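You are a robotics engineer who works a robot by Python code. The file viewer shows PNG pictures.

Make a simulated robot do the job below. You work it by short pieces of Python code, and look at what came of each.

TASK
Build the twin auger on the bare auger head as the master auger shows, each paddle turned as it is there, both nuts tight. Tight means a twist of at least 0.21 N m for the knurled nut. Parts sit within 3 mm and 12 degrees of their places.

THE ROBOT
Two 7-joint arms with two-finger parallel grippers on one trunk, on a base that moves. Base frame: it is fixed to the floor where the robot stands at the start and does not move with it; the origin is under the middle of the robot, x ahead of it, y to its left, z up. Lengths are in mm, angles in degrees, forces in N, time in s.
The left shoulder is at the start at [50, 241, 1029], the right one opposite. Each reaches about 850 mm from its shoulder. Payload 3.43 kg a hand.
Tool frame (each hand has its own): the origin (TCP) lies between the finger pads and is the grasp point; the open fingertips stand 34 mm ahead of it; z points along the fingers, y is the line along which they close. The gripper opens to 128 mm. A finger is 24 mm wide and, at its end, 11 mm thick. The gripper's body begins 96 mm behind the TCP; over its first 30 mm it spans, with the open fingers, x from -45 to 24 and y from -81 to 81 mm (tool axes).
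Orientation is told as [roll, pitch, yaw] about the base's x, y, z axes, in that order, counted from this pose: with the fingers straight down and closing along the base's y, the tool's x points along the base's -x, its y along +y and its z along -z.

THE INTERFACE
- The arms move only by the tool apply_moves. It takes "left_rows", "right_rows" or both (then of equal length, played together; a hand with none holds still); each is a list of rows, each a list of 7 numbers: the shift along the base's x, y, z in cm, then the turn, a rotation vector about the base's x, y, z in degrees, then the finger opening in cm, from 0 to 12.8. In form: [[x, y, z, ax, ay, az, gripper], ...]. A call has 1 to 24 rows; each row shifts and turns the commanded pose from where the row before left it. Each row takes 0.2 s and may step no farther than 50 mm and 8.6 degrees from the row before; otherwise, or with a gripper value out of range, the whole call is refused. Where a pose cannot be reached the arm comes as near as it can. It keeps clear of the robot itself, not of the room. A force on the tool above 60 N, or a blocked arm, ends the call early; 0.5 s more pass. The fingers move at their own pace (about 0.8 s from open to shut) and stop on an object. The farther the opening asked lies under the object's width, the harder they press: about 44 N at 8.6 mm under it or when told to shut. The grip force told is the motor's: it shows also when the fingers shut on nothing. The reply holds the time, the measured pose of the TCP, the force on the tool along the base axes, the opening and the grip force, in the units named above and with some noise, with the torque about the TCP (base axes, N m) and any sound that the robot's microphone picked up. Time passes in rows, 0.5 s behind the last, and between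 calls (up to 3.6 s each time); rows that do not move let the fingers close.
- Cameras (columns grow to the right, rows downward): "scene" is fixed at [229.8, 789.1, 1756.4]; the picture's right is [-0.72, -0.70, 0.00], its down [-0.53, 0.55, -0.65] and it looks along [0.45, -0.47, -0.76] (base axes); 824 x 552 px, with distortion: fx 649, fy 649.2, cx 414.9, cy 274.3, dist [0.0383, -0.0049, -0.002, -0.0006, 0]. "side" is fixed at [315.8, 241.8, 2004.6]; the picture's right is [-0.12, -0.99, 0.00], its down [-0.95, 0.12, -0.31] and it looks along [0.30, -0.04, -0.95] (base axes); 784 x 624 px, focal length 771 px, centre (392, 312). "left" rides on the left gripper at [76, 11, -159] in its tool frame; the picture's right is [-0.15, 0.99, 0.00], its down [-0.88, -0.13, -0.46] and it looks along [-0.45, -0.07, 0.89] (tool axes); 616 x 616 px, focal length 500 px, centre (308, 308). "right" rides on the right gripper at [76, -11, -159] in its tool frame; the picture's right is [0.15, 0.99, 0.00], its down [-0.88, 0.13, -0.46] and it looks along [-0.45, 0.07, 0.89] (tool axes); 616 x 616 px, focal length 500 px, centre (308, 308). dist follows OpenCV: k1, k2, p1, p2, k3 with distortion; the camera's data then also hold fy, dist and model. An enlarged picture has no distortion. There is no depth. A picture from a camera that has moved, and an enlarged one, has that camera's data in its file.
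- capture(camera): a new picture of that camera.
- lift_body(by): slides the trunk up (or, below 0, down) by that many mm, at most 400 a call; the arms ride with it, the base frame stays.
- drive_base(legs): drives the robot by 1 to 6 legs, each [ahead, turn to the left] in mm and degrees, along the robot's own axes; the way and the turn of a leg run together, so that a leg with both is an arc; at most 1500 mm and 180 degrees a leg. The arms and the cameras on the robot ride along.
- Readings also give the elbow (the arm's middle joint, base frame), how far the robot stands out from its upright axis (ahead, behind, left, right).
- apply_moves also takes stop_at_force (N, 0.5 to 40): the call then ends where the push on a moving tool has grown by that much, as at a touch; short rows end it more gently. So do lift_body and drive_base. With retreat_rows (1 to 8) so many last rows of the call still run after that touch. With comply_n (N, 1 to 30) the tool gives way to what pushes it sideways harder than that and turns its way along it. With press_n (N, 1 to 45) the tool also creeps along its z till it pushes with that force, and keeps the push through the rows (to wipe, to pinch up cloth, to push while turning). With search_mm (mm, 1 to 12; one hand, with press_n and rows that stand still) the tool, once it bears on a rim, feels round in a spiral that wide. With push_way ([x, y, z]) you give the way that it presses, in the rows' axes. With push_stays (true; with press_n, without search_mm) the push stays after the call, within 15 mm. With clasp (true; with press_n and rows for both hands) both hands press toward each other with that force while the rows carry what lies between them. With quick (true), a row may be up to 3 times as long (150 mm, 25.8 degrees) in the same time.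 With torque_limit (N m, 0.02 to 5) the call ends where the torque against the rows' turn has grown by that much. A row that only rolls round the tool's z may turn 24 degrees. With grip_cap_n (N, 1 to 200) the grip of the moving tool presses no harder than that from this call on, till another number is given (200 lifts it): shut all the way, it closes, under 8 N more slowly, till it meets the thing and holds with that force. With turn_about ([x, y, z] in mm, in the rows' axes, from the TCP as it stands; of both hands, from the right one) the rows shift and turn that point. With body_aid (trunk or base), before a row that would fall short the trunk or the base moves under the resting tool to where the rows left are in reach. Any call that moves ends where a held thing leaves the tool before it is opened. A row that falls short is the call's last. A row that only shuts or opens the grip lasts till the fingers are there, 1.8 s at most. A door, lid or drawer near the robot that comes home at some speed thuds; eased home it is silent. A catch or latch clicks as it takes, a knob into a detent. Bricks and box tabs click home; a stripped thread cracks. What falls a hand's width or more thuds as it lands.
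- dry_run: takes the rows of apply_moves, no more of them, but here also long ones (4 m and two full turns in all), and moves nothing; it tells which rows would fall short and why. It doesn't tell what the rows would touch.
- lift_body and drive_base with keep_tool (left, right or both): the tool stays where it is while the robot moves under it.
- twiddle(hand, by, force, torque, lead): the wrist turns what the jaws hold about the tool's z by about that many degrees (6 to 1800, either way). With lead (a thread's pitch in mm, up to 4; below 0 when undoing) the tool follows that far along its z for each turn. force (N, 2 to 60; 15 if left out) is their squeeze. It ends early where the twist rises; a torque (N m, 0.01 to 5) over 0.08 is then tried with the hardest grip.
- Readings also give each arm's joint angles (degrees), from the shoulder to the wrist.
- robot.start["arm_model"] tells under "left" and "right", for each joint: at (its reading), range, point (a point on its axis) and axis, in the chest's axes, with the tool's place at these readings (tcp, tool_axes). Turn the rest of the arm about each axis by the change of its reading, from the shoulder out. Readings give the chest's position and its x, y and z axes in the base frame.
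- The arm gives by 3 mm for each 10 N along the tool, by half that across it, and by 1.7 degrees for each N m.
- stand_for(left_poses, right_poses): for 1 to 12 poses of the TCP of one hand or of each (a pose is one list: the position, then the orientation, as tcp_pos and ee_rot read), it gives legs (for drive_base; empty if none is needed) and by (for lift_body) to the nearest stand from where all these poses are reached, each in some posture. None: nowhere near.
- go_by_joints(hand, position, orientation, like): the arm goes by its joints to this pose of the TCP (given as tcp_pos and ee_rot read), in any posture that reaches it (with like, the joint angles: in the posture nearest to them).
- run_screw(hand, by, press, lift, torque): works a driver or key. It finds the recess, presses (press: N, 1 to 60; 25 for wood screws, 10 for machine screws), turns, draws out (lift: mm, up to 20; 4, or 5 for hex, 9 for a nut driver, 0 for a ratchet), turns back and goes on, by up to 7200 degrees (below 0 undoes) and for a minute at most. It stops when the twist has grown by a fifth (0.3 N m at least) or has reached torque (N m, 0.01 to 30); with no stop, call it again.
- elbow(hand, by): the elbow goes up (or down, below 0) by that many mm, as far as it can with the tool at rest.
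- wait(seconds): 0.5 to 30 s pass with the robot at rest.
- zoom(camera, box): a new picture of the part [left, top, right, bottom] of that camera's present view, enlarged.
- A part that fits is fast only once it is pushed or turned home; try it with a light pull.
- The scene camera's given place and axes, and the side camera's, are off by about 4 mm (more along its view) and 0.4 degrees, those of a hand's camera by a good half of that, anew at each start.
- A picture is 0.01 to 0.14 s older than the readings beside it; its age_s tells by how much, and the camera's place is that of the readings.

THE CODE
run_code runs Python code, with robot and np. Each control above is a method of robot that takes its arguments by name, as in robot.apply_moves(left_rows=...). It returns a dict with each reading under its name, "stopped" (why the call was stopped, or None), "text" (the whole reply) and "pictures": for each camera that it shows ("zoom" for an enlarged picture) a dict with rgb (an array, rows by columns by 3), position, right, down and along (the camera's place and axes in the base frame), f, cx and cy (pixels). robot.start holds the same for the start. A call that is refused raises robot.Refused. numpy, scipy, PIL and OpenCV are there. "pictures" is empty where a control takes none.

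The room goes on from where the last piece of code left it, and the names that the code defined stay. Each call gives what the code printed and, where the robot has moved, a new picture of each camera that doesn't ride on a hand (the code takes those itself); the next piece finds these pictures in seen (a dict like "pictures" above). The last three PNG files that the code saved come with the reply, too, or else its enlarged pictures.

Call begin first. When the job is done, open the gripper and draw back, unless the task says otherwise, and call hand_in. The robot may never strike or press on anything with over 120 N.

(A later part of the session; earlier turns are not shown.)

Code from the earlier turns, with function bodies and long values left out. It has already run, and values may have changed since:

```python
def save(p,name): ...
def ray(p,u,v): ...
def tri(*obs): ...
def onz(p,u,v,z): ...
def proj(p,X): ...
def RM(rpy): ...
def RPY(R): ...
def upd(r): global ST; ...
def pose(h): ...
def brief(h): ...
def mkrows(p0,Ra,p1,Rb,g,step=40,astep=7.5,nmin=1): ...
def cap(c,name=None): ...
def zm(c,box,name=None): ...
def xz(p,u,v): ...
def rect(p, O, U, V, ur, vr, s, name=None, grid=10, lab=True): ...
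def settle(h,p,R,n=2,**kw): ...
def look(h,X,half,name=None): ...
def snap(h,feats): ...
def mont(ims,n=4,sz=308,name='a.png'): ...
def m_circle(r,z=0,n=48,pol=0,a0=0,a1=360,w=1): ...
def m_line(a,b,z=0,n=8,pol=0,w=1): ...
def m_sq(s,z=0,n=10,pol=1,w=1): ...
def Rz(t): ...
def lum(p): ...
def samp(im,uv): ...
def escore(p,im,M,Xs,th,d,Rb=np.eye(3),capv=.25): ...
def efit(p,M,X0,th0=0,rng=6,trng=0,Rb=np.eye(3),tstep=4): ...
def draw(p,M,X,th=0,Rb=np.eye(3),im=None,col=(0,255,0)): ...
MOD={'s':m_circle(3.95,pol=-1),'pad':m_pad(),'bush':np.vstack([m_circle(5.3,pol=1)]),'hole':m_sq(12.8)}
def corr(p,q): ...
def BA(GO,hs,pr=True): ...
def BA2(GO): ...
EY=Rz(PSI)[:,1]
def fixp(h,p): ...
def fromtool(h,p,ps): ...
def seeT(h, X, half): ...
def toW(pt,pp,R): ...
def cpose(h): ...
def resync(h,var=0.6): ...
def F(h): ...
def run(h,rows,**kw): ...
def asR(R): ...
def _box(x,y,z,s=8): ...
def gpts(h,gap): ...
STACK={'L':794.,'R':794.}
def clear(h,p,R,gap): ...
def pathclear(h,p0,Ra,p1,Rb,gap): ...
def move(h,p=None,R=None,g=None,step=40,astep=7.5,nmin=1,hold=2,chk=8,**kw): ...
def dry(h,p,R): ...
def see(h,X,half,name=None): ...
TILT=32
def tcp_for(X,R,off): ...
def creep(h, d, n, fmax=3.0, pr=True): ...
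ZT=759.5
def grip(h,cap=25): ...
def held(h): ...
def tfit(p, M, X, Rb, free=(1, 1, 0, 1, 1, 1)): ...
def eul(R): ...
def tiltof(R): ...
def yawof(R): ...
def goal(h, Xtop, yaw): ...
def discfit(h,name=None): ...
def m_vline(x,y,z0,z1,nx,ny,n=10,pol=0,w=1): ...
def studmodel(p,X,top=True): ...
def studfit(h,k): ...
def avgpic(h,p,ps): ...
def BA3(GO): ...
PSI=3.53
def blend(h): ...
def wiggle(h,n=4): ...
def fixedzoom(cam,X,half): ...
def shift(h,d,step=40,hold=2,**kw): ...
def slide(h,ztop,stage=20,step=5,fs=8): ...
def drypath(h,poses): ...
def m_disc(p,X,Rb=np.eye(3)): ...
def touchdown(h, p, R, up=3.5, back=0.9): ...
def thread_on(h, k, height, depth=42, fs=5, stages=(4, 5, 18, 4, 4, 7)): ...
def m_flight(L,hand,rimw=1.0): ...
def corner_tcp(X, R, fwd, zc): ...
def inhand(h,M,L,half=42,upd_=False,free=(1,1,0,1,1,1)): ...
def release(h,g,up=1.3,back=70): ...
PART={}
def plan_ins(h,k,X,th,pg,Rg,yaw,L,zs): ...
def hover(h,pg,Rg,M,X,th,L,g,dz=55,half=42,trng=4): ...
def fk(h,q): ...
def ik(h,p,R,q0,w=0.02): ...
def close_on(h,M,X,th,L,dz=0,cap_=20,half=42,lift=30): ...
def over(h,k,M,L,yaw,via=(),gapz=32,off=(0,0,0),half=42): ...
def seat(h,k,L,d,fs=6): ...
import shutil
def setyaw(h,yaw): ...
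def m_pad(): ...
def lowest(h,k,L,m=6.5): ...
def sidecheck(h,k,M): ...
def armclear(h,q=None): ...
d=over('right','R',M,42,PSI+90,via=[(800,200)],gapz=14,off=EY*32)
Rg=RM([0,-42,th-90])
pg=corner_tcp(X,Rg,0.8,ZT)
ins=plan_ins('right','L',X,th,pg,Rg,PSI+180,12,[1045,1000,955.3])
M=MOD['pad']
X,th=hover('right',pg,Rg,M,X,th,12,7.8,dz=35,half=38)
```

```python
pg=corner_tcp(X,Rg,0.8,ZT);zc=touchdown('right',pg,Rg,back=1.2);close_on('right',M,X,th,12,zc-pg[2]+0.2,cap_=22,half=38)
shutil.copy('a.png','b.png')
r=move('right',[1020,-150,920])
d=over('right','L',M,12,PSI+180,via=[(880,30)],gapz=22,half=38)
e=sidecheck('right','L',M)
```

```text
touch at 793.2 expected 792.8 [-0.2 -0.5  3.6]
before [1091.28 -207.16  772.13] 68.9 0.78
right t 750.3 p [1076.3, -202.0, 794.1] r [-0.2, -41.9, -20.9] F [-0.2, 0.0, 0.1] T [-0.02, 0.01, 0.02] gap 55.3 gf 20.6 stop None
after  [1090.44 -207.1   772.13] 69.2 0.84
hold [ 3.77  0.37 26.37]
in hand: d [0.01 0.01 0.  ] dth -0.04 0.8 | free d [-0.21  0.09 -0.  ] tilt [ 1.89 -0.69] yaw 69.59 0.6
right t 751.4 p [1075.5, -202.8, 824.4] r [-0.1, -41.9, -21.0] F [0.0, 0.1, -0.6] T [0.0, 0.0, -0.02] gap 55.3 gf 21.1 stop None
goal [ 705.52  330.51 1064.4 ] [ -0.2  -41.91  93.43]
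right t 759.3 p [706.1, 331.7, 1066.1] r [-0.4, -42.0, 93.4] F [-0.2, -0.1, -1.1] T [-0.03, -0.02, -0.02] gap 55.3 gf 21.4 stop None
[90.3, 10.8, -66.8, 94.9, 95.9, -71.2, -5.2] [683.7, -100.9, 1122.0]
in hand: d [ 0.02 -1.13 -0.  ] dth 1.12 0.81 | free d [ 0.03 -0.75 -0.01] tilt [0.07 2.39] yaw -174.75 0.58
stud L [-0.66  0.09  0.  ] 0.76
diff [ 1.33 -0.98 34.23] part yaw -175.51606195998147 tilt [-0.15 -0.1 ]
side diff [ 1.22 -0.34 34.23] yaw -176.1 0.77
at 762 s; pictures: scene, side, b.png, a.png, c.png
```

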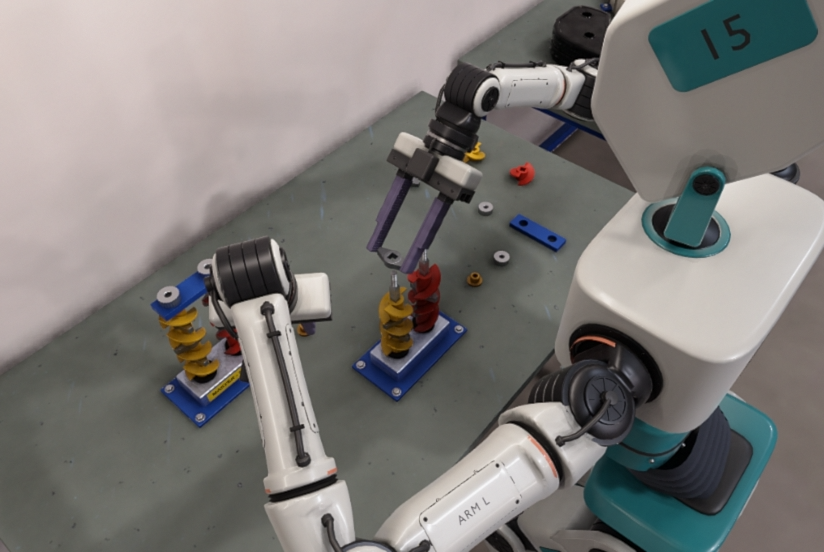

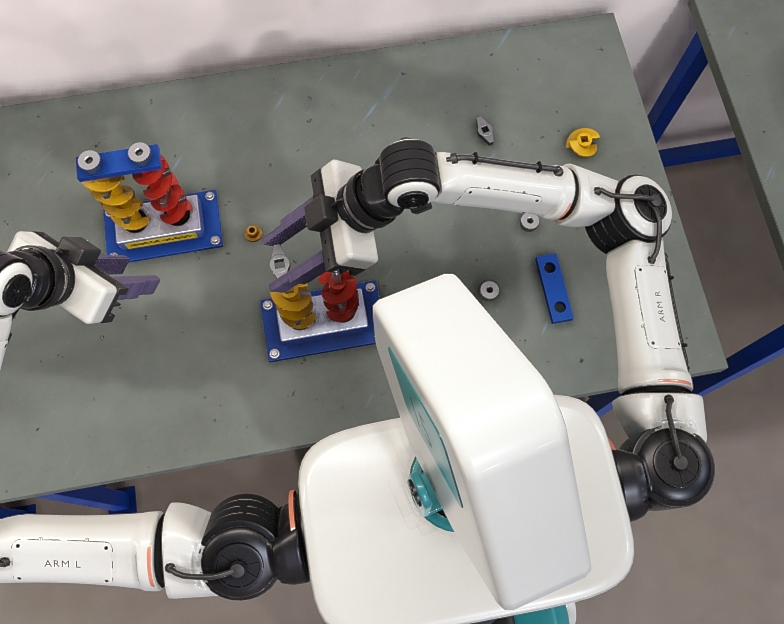

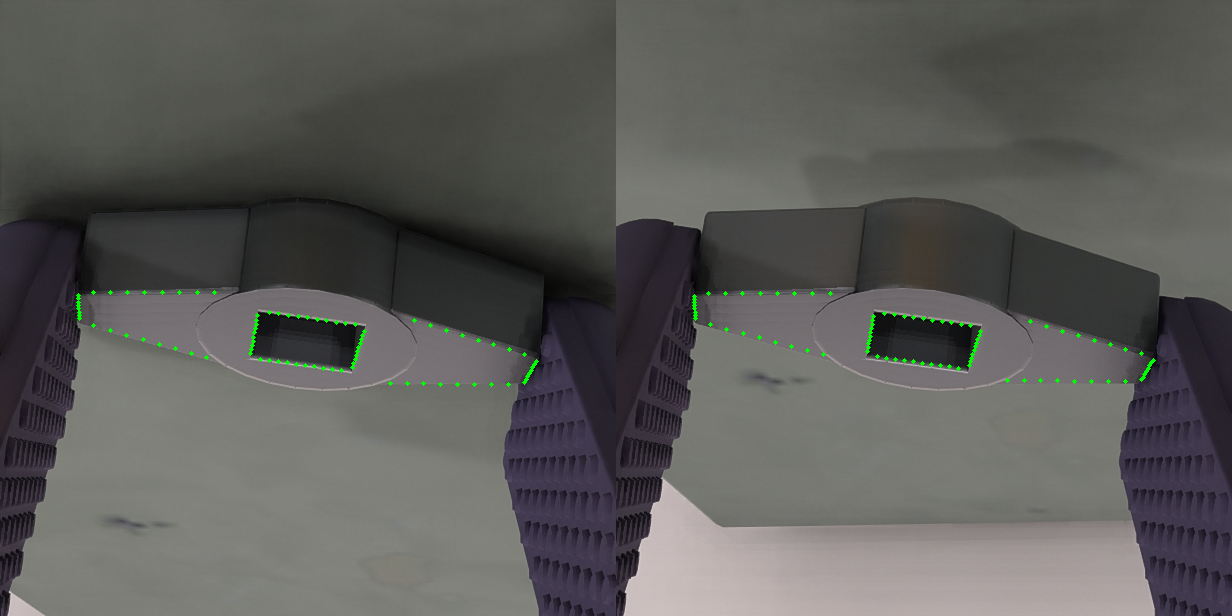

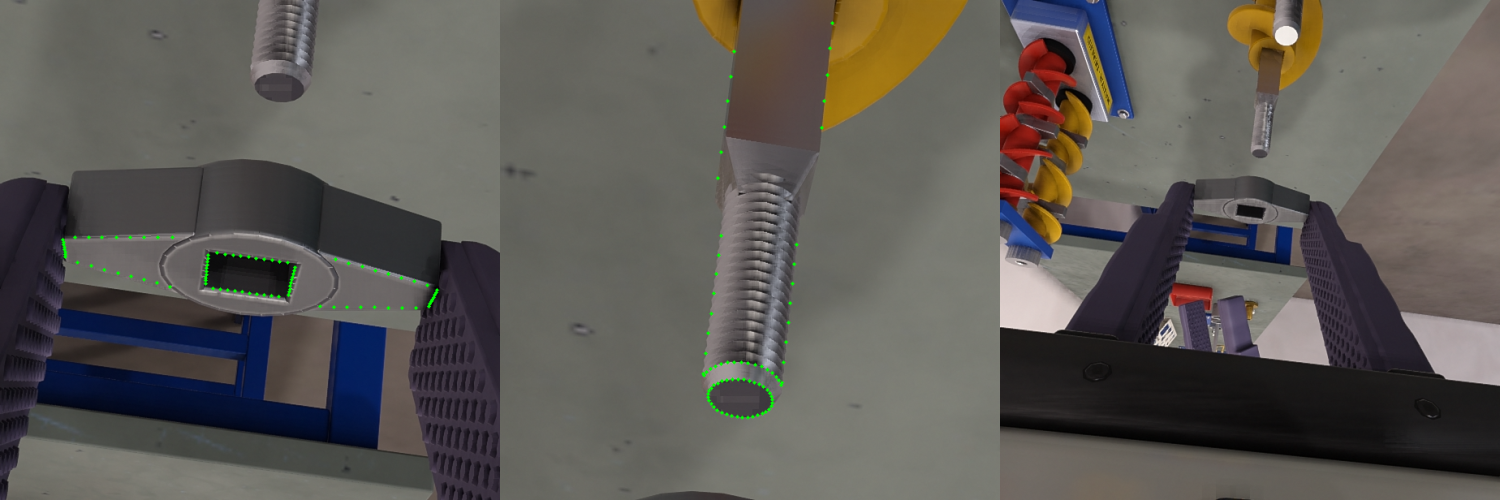

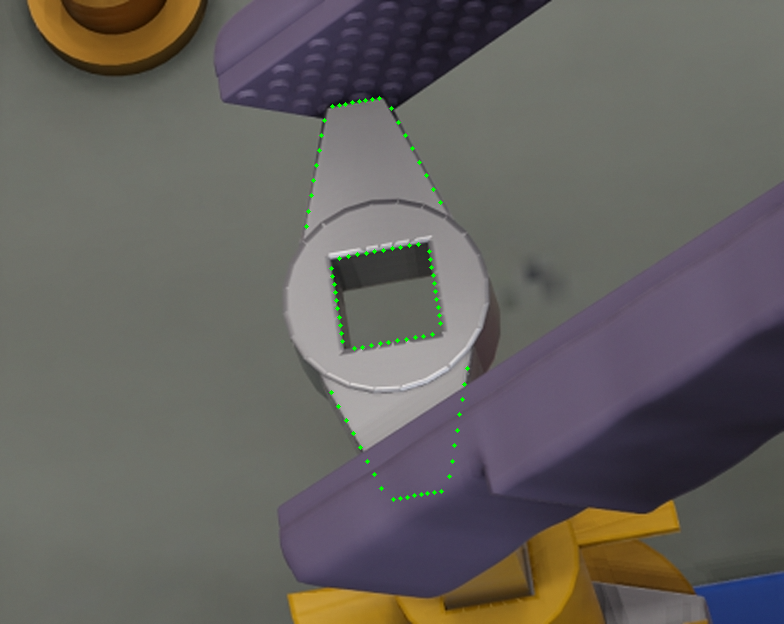

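```python
ok=seat('right','L',12,np.array([1.28,-0.4,0]))
```

```text
below tip 1.1 [ 0.6 -0.5 -1. ] [0.0, -0.03, -0.01]
below tip 6.2 [ 0.3  0.1 -0.6] [-0.02, 0.01, -0.01]
below tip 24.2 [ 0.3 -0.3 -0.4] [0.02, 0.01, 0.01]
below tip 28.3 [-0.8 -0.1 -0.6] [-0.02, -0.03, -0.03]
below tip 32.2 [ 0.6  0.1 -1. ] [0.01, -0.02, 0.03]
below tip 39.4 [-0.9 -0.1 -0.7] [-0.01, 0.06, -0.02]
top z 961.4 [1.  0.3 0. ] [-0.02, 0.0, 0.02] {'fing': (6.7, 'stackL'), 'body': (34.5, 'shaftR')}
seated top 955.4118155492698 expected 955.3 [-0.8 -0.7  4.2]
at 777 s; pictures: scene, side, a.png
```

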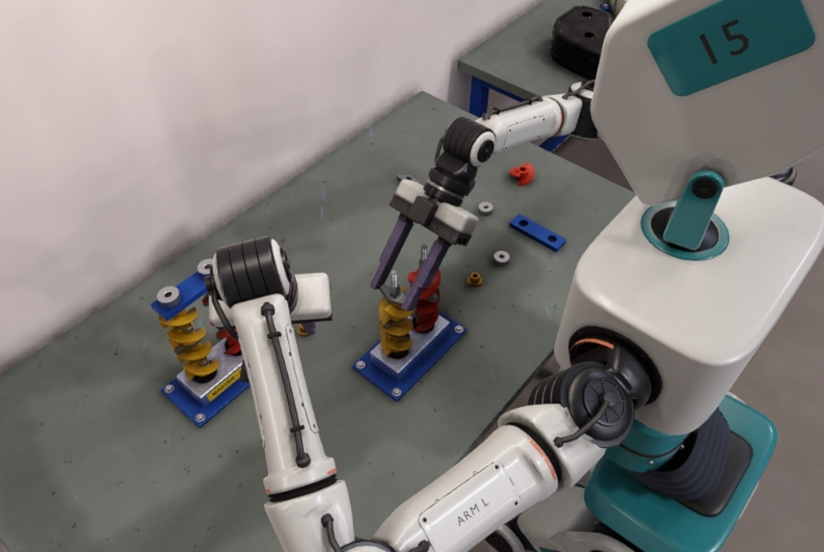

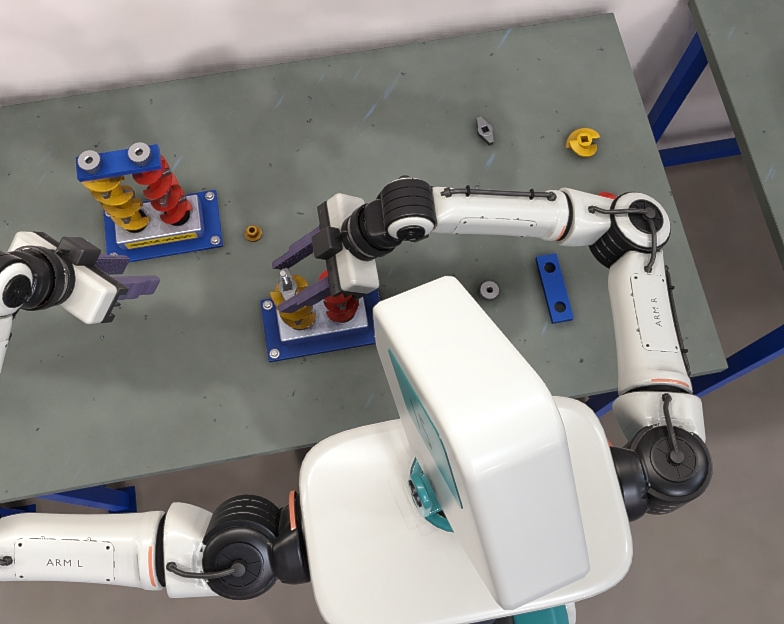

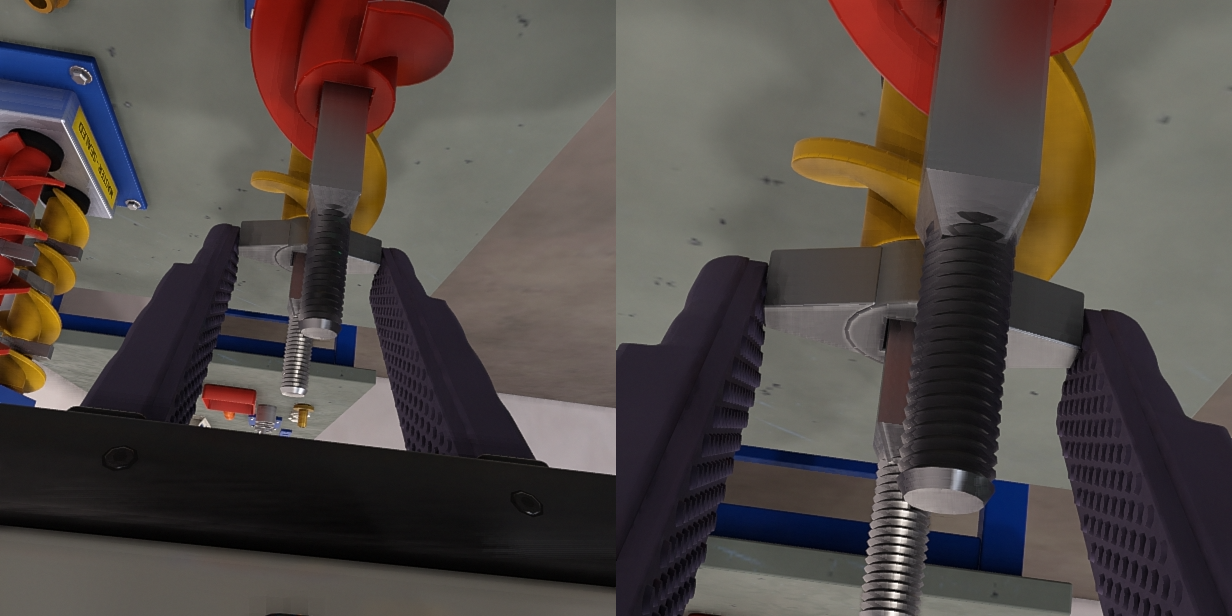

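```python
r=shift('right',[0,0,1.4]);r=move('right',g=7.0,hold=3,chk=None);brief('right');STACK['L']=955.3
r=shift('right',[0,0,25],step=12,stop_at_force=6);r=shift('right',[0,0,65],step=25,chk=4)
X,th=PART['pad4'];Rg=RM([0,-TILT,th]);pg=corner_tcp(X,Rg,2.5,ZT)
ins=plan_ins('right','R',X,th,pg,Rg,PSI+90,12,[1056,1000,955.3]);print(RPY(ins[0][1]),[clear('right',p,R,38) for p,R in ins],clear('right',pg,Rg,50))
r=move('right',[830,120,1060],[0,-32,50],g=5.0)
print(drypath('right',[(pg+[-20,0,130],Rg),(pg,Rg),(pg+[-150,50,280],Rg)]+ins))
M=MOD['pad'];r=move('right',pg+[-20,0,130],Rg);X,th=hover('right',pg,Rg,M,X,th,12,5.0,dz=40,half=36)
```

```text
right t 779.4 p [704.8, 331.1, 977.2] r [0.1, -41.8, 93.2] F [0.0, -0.4, 0.0] T [0.01, 0.01, -0.01] gap 70.5 gf 0.1 stop None
[  0.   -32.    93.53] [{'fing': (37.5, 'shaftR'), 'body': (157.8, 'shaftR')}, {'fing': (11.0, 'shaftR'), 'body': (109.9, 'shaftR')}, {'fing': (0.0, 'stackR'), 'body': (72.0, 'shaftR')}] {'fing': (0.0, 'table'), 'body': (94.0, 'table')}
every row is in reach
right t 788.4 p [1022.5, -20.0, 831.9] r [0.0, -31.9, 16.8] F [0.2, -0.3, -0.7] T [-0.02, 0.0, 0.02] gap 50.4 gf 0.0 stop None
[648.0, -212.5, 1047.5] [75.5, 32.4, -79.2, 65.4, 66.2, -57.5, 22.1]
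seen [1031.6   -17.49  771.5 ] 15.51 0.87 d [ 0.19 -0.11  0.  ]
at 788 s; pictures: scene, side, a.png
```

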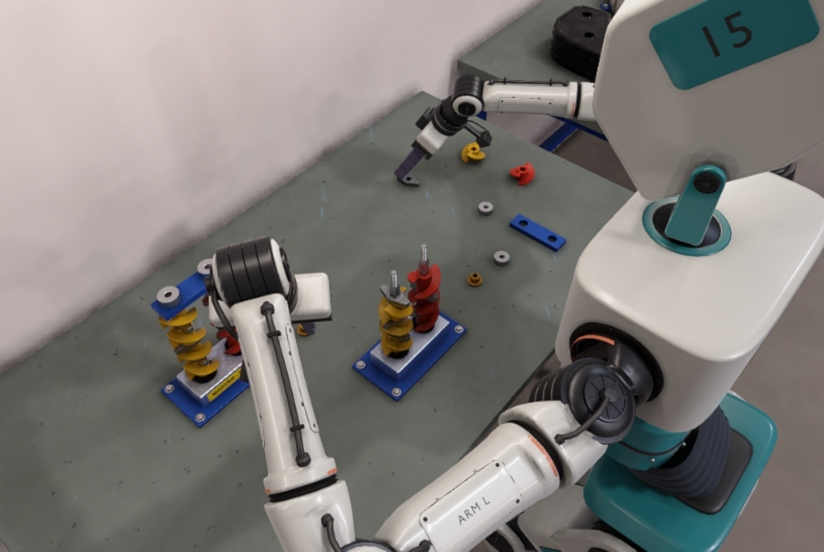

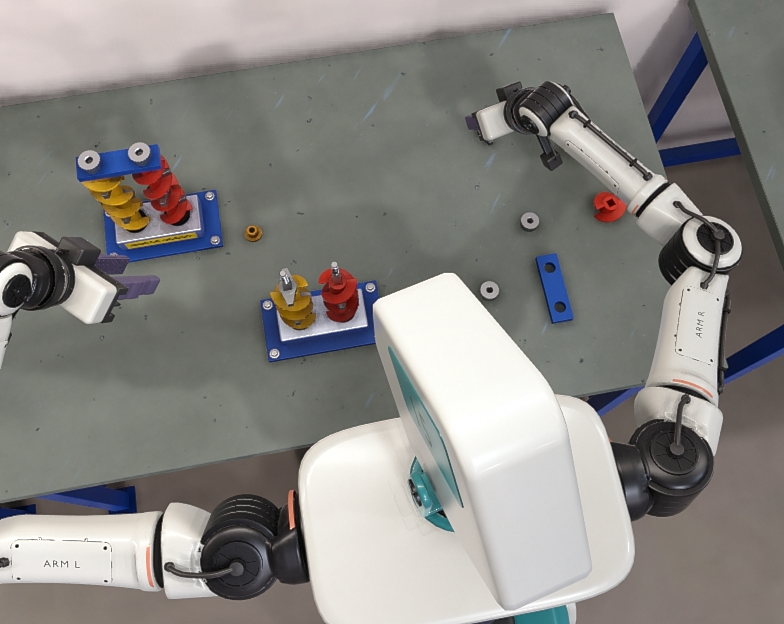

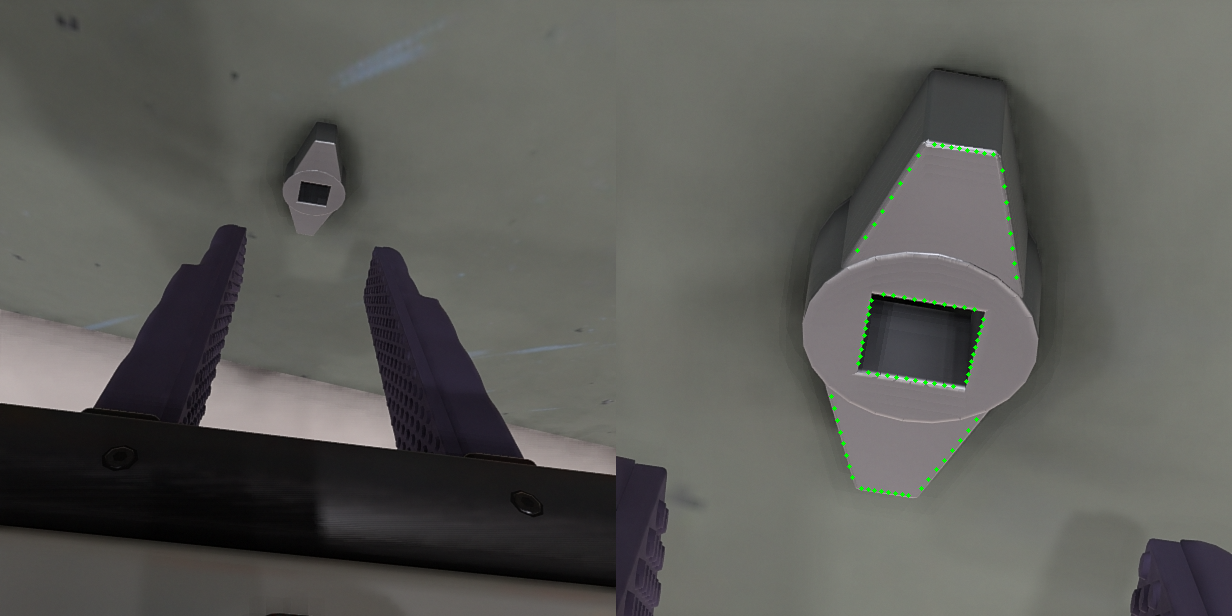

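```python
pg=corner_tcp(X,Rg,2.8,ZT);zc=touchdown('right',pg,Rg,back=1.2);close_on('right',M,X,th,12,zc-pg[2]+0.2,cap_=25,half=36)
shutil.copy('a.png','b.png')
d=over('right','R',M,12,PSI+90,via=[(900,40)],gapz=36,half=36)
e=sidecheck('right','R',M)
```

```text
touch at 793.7 expected 794.7 [ 0.3 -0.2  3. ]
before [1032.97  -17.45  770.68] 15.53 0.85
right t 797.4 p [1022.6, -20.4, 794.2] r [0.0, -32.3, 16.8] F [-0.3, 0.0, -1.1] T [0.01, -0.02, -0.04] gap 25.5 gf 25.1 stop None
after  [1032.79  -16.75  770.68] 15.78 0.85
hold [ 3.24  0.39 26.28]
in hand: d [ 0.02  0.09 -0.  ] dth 0.88 0.8 | free d [-0.17 -0.02  0.  ] tilt [1.97 0.21] yaw 16.48 0.62
right t 798.5 p [1022.4, -19.0, 825.0] r [0.0, -32.3, 16.9] F [-0.7, 0.5, -1.1] T [-0.03, 0.0, 0.0] gap 25.5 gf 25.5 stop None
goal [ 710.08  262.04 1080.19] [  0.02 -32.31  94.55]
right t 804.4 p [708.4, 262.7, 1080.8] r [0.1, -32.4, 94.4] F [0.4, -0.5, -0.7] T [-0.04, -0.02, 0.04] gap 25.5 gf 25.8 stop None
[95.0, 16.0, -64.4, 95.5, 102.8, -84.1, -7.8] [678.5, -130.1, 1146.2]
in hand: d [-0.04  0.07  0.  ] dth 0.43 0.93 | free d [-0.04  0.07  0.  ] tilt [-0.02 -0.34] yaw 93.77 0.76
stud R [-0.38 -0.41  0.  ] 0.84
diff [-0.16  0.2  47.98] part yaw 93.76640876083331 tilt [ 0.09 -0.28]
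side diff [ 0.   -0.73 47.98] yaw 93.84 0.52
at 807 s; pictures: scene, side, b.png, a.png, c.png
```

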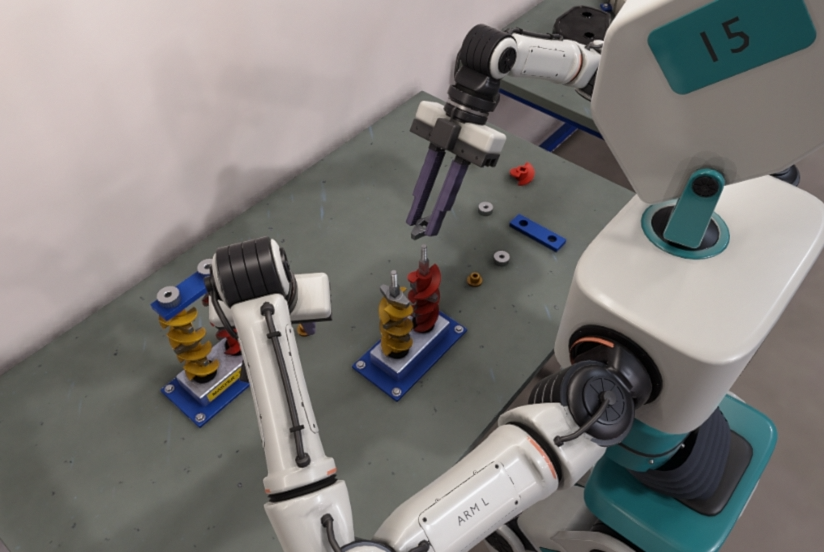

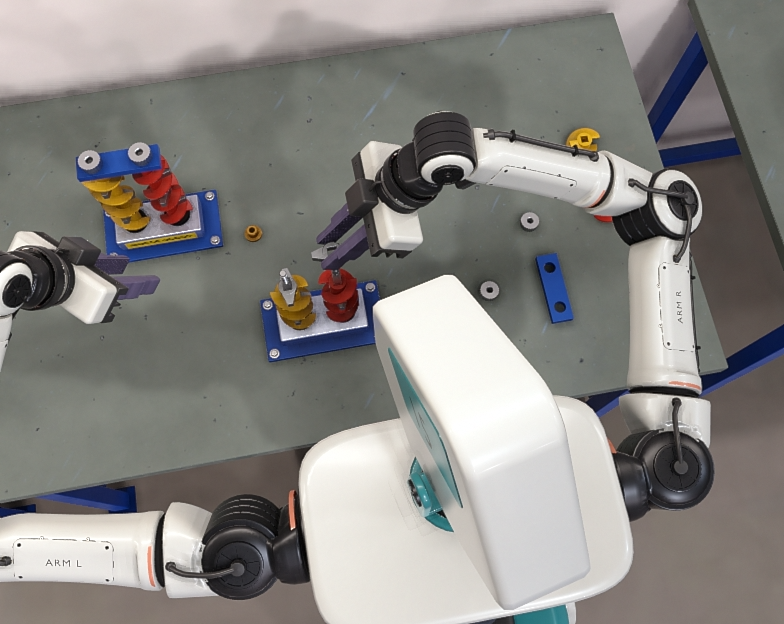

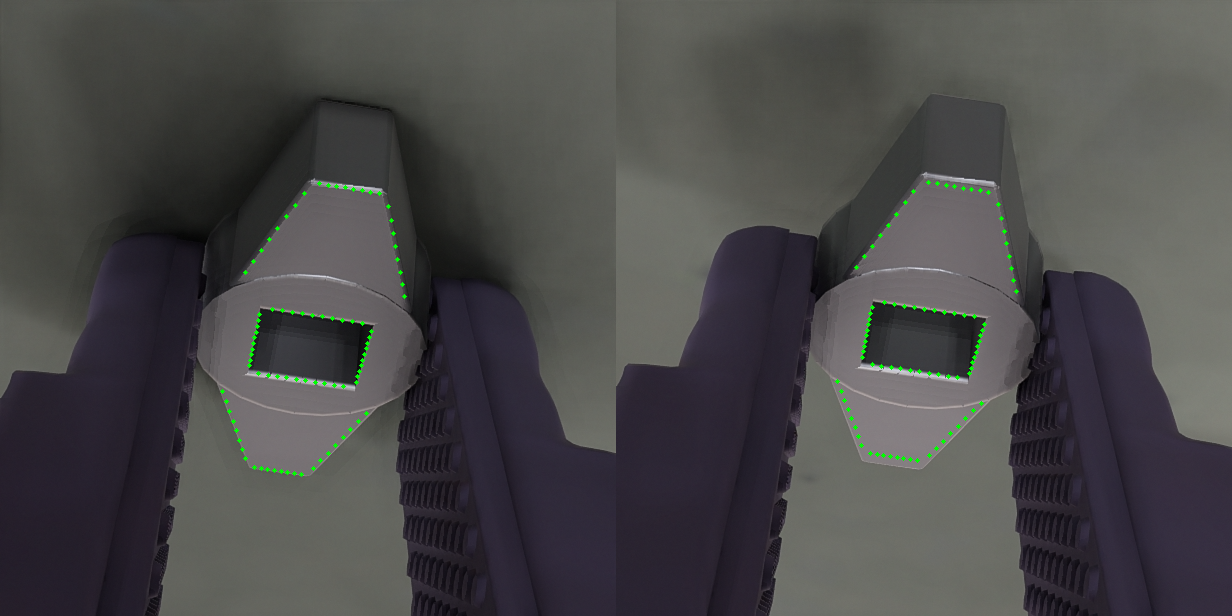

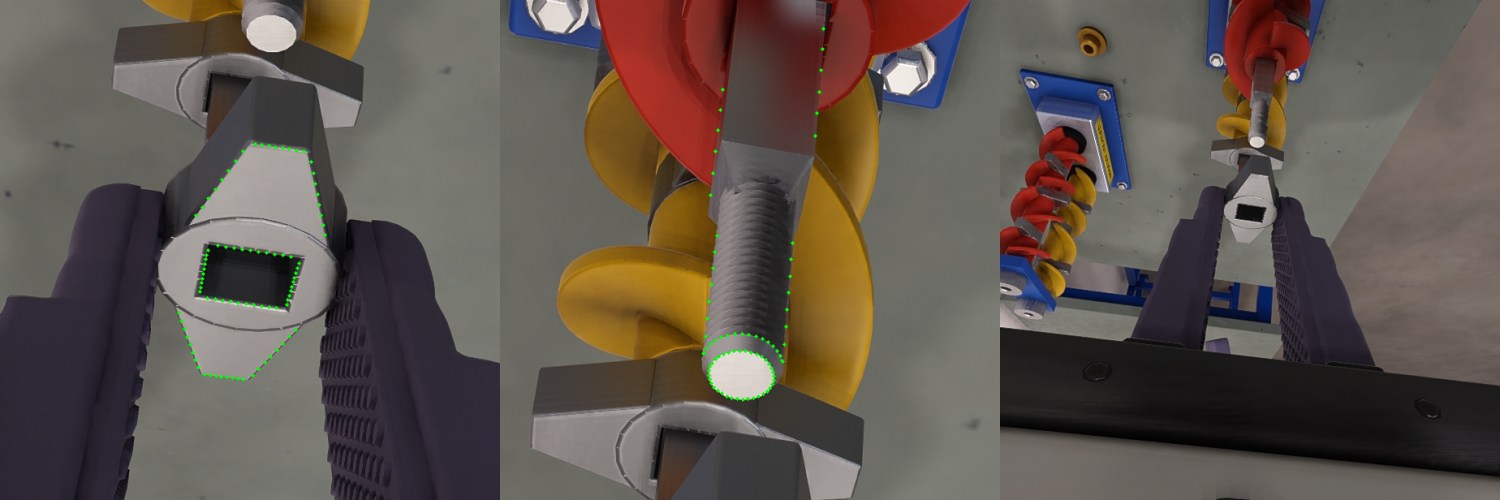

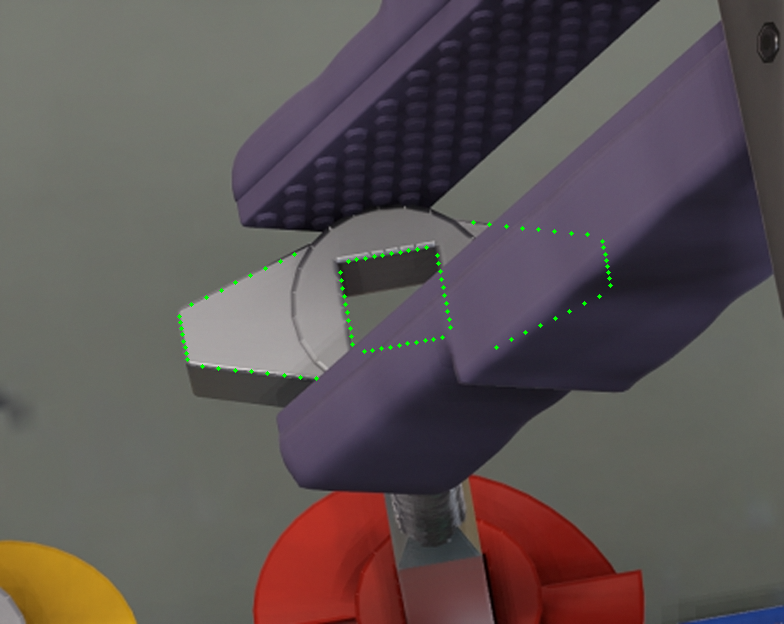

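```python
ok=seat('right','R',12,(d+e)/2)
assert ok
shutil.copy('a.png','b.png')
release('right',3.8,back=70);STACK['R']=955.3
X,th=PART['y3'];Rg=RM([0,-TILT,45]);pg=corner_tcp(X,Rg,4.5,ZT+4)
ins=plan_ins('right','L',X,th,pg,Rg,PSI-90,26,[1070,1000,981.3]);print(RPY(ins[0][1]),[clear('right',p,R,68) for p,R in ins],clear('right',pg,Rg,82))
r=move('right',[800,80,1030],[0,-32,60],g=8.2)
print(drypath('right',[(pg+[-20,0,130],Rg),(pg,Rg),(pg+[-150,200,280],Rg)]+ins))
M=m_flight(26,1);r=move('right',pg+[-20,0,130],Rg);X,th=hover('right',pg,Rg,M,X,th,26,8.2,dz=45)
```

```text
below tip 1.2 [-0.9  0.2 -1.3] [0.0, 0.01, -0.04]
below tip 6.2 [-0.6  0.2 -0.2] [0.0, 0.01, -0.01]
below tip 24.1 [-0.4  0.5 -0.9] [-0.01, 0.01, -0.01]
below tip 27.8 [ 0.2 -0.6 -1.2] [-0.02, 0.0, 0.01]
below tip 31.6 [ 0.2  0.  -0.8] [0.02, 0.02, 0.0]
below tip 38.9 [-0.3 -0.4 -0.4] [-0.04, 0.03, -0.01]
top z 961.0 [ 0.   0.8 -0.7] [-0.03, 0.01, 0.04] {'fing': (4.0, 'shaftR'), 'body': (78.4, 'shaftR')}
seated top 954.5394695117326 expected 955.3 [1.  0.  3.3]
right t 825.3 p [708.4, 263.8, 979.4] r [-0.1, -32.6, 94.3] F [0.7, -0.3, 0.4] T [0.01, -0.02, 0.0] gap 38.1 gf 0.0 stop None
right t 828.9 p [711.8, 225.2, 1045.3] r [-0.1, -32.6, 94.3] F [-0.3, -0.3, 0.9] T [0.0, 0.01, -0.03] gap 38.1 gf 0.1 stop None
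[ -0.   -32.    47.98] [{'fing': (47.7, 'shaftL'), 'body': (145.8, 'shaftR')}, {'fing': (15.4, 'shaftR'), 'body': (77.8, 'shaftR')}, {'fing': (5.4, 'shaftR'), 'body': (60.4, 'shaftR')}] {'fing': (4.0, 'table'), 'body': (98.0, 'table')}
every row is in reach
right t 834.6 p [973.6, -197.5, 840.0] r [0.0, -31.8, 45.1] F [-0.3, 0.7, 0.7] T [-0.01, 0.02, 0.01] gap 81.7 gf 0.1 stop None
[585.4, -296.2, 1039.3] [67.5, 50.5, -61.1, 56.8, 93.5, -67.1, -43.5]
seen [ 981.78 -187.62  785.5 ] -89.34 0.84 d [-0.39  0.03  0.  ]
at 835 s; pictures: scene, side, b.png, a.png
```

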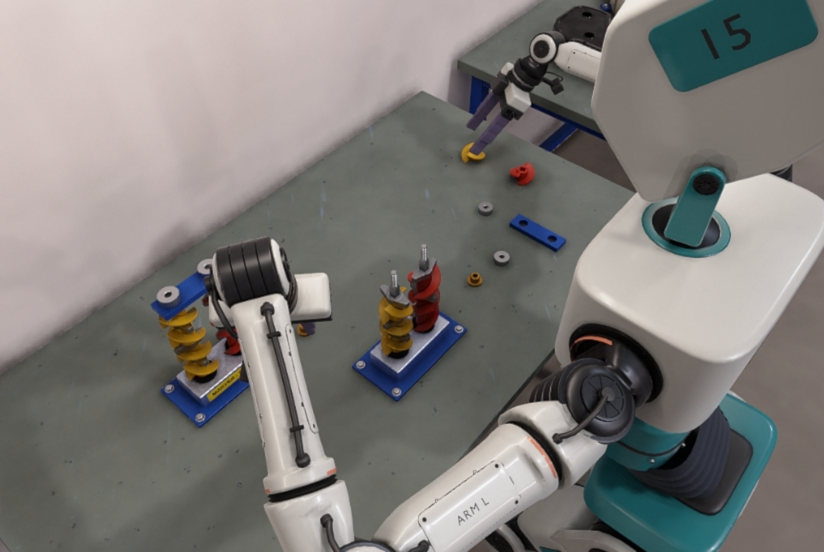

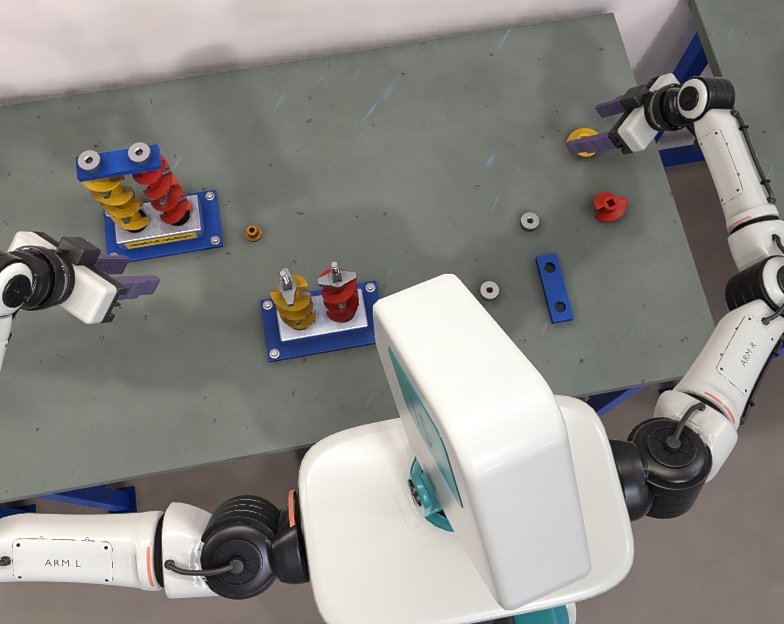

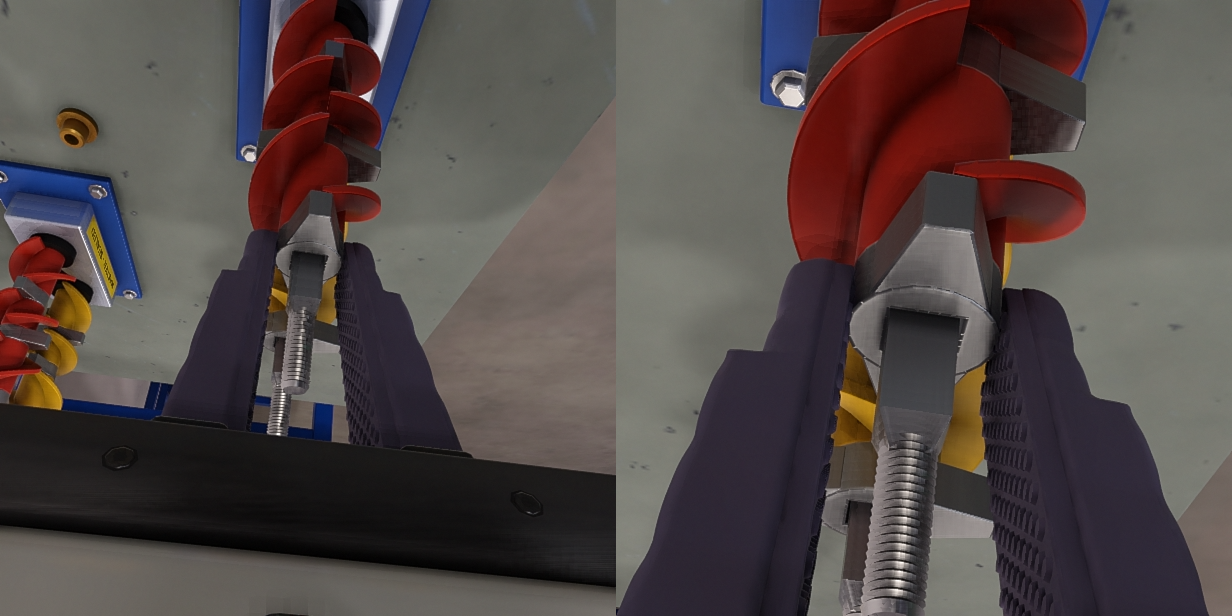

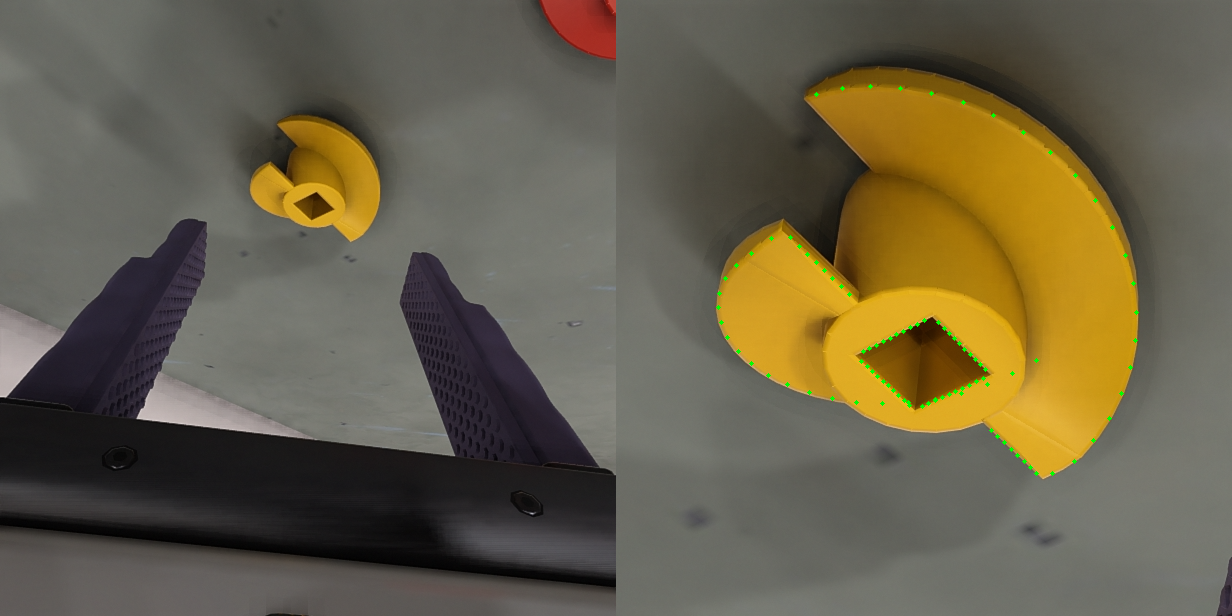

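```python
best=[]
for yw in(30,35,40,45):
    R_=RM([0,-TILT,yw]);p_=corner_tcp(X,R_,4.5,ZT+6);i_=plan_ins('right','L',X,th,p_,R_,PSI-90,26,[981.3]);print(yw,clear('right',*i_[0],56),clear('right',*i_[0],66))
Rg=RM([0,-TILT,37]);pg=corner_tcp(X,Rg,4.5,ZT)
r=move('right',pg+[0,0,42],Rg);r=move('right',pg+[0,0,20],Rg,step=12,stop_at_force=6)
zc=touchdown('right',pg,Rg,back=6);close_on('right',M,X,th,26,zc-pg[2]+0.2)
shutil.copy('a.png','b.png')
r=move('right',[930,-130,930])
d=over('right','L',M,26,PSI-90,via=[(850,60)],gapz=36);print(armclear('right'))
e=sidecheck('right','L',M)
```

```text
30 {'fing': (6.0, 'stackL'), 'body': (69.7, 'shaftR')} {'fing': (4.9, 'shaftR'), 'body': (69.7, 'shaftR')}
35 {'fing': (6.0, 'stackL'), 'body': (66.8, 'shaftR')} {'fing': (3.6, 'shaftR'), 'body': (66.8, 'shaftR')}
40 {'fing': (6.0, 'stackL'), 'body': (64.3, 'shaftR')} {'fing': (4.4, 'shaftR'), 'body': (64.3, 'shaftR')}
45 {'fing': (6.0, 'stackL'), 'body': (62.3, 'shaftR')} {'fing': (6.4, 'shaftR'), 'body': (62.3, 'shaftR')}
touch at 794.2 expected 794.7 [-1.3 -1.1  3.6]
before [ 983.23 -186.72  785.18] -89.49 0.76
right t 845.5 p [973.1, -195.4, 801.0] r [-0.1, -32.3, 36.8] F [0.2, 0.0, 0.1] T [0.01, -0.01, 0.0] gap 54.8 gf 17.0 stop None
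after  [ 983.19 -186.6   785.18] -89.45 0.75
hold [-3.49  0.42 20.29]
in hand: d [-0.04 -0.02  0.  ] dth -0.19 0.7 | free d [-0.07 -0.02  0.  ] tilt [-0.28 -0.04] yaw -89.96 0.5
right t 846.6 p [970.8, -195.4, 828.8] r [-0.1, -32.3, 36.8] F [0.2, -0.2, -0.6] T [-0.01, -0.01, 0.02] gap 54.8 gf 17.4 stop None
goal [ 694.01  336.15 1085.54] [ -0.09 -32.3   39.79]
right t 853.6 p [694.0, 337.0, 1085.6] r [-0.2, -32.0, 40.0] F [0.1, 0.3, -0.6] T [0.05, -0.01, -0.01] gap 54.8 gf 17.2 stop None
[104.5, -4.2, -70.1, 95.7, 77.4, -93.1, 62.9] [669.1, -21.1, 1195.1]
in hand: d [-0.   -0.03  0.  ] dth -0.11 0.81 | free d [-0.02 -0.    0.  ] tilt [-0.41 -0.4 ] yaw -85.78 0.59
stud L [-0.32 -0.27  0.  ] 0.74
diff [-0.33  0.39 61.92] part yaw -86.36982122274893 tilt [0.15 0.17]
(231.4, 'R')
side diff [-1.15 -0.6  61.92] yaw -86.36 0.42
at 856 s; pictures: scene, side, b.png, a.png, c.png
```

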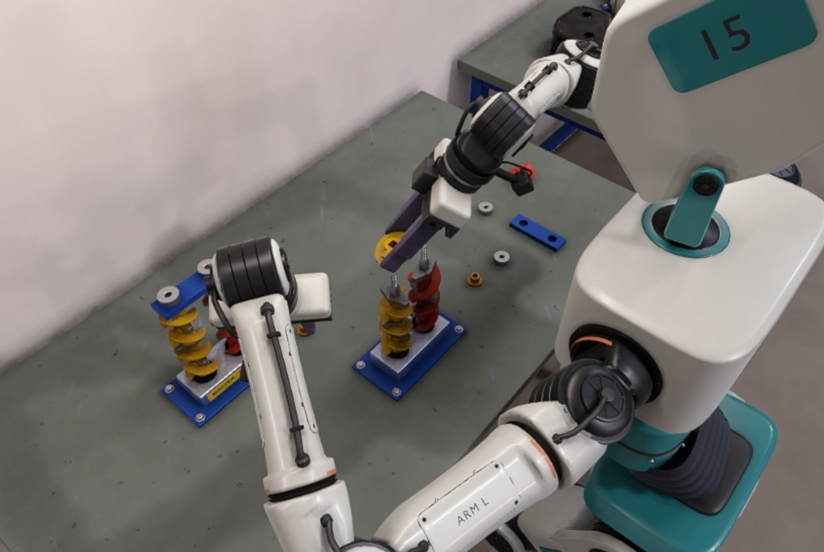

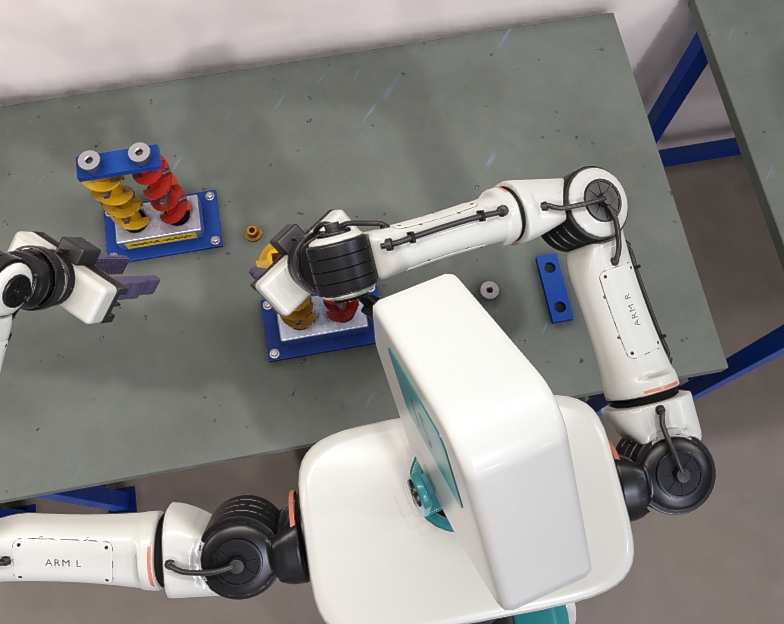

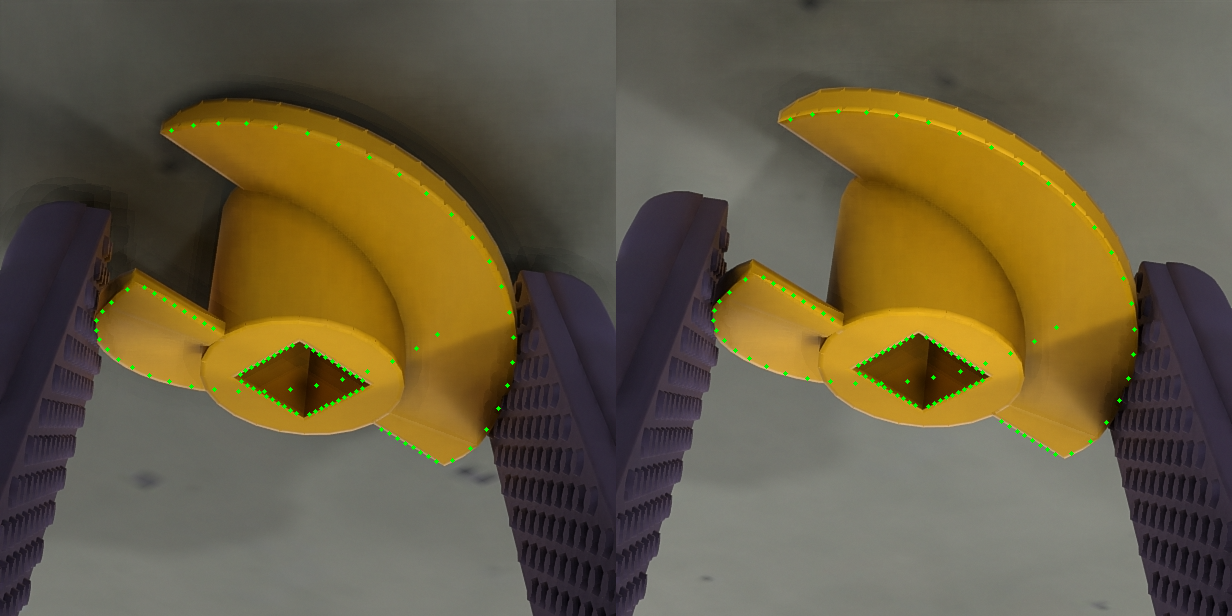

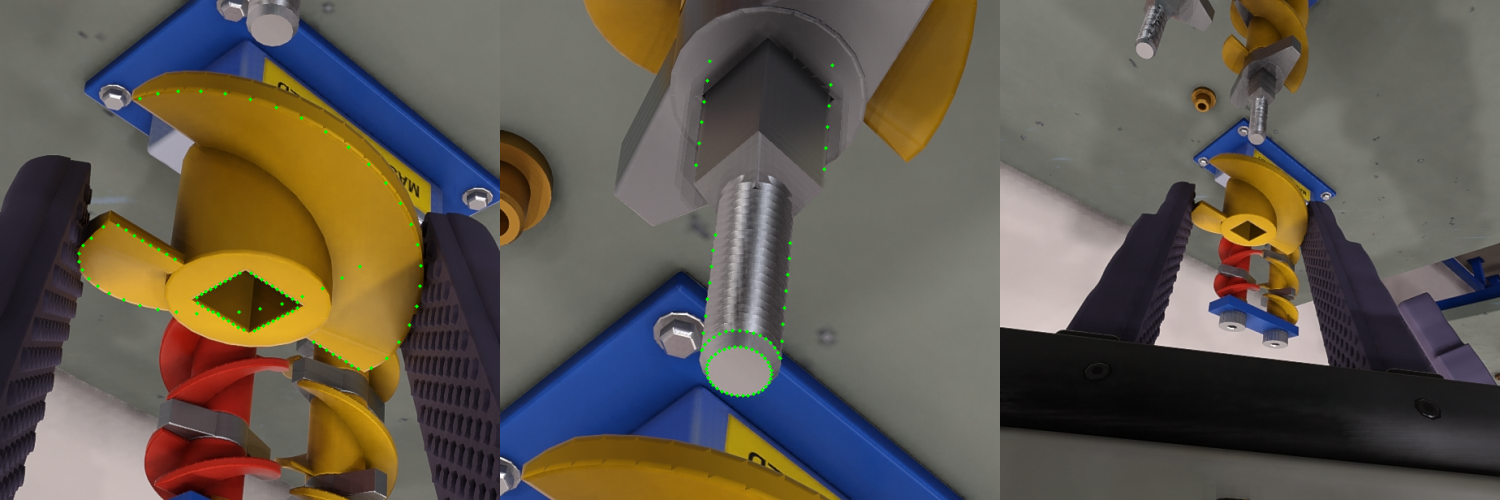

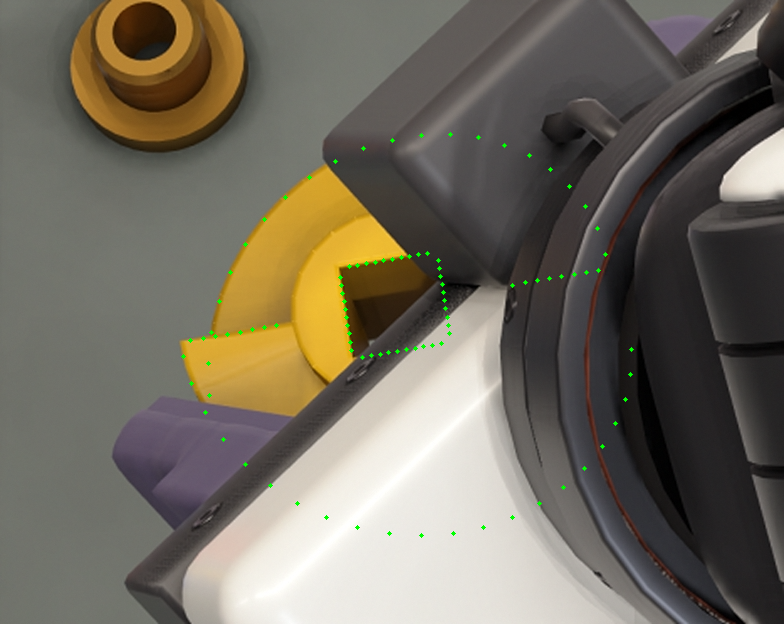

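```python
ok=seat('right','L',26,0.4*d+0.6*e)
```

```text
below tip 1.1 [-0.4  0.3 -0.8] [0.02, 0.0, -0.01]
below tip 6.4 [0.1 0.1 0.3] [0.0, -0.03, -0.02]
below tip 24.3 [ 0.2  0.9 -0.3] [0.0, 0.0, 0.02]
below tip 28.3 [-0.7  0.1  0.2] [-0.01, 0.02, 0.0]
below tip 32.3 [-0.5  0.8  0. ] [-0.03, 0.01, 0.03]
below tip 39.1 [1.1 0.  0.8] [0.11, -0.03, 0.0]
top z 987.2 [0.4 1.6 0. ] [0.04, 0.01, 0.05] {'fing': (8.3, 'shaftR'), 'body': (71.4, 'shaftR')}
seated top 980.0955933958531 expected 981.3 [1.7 1.9 2.8]
at 871 s; pictures: scene, side, a.png
```

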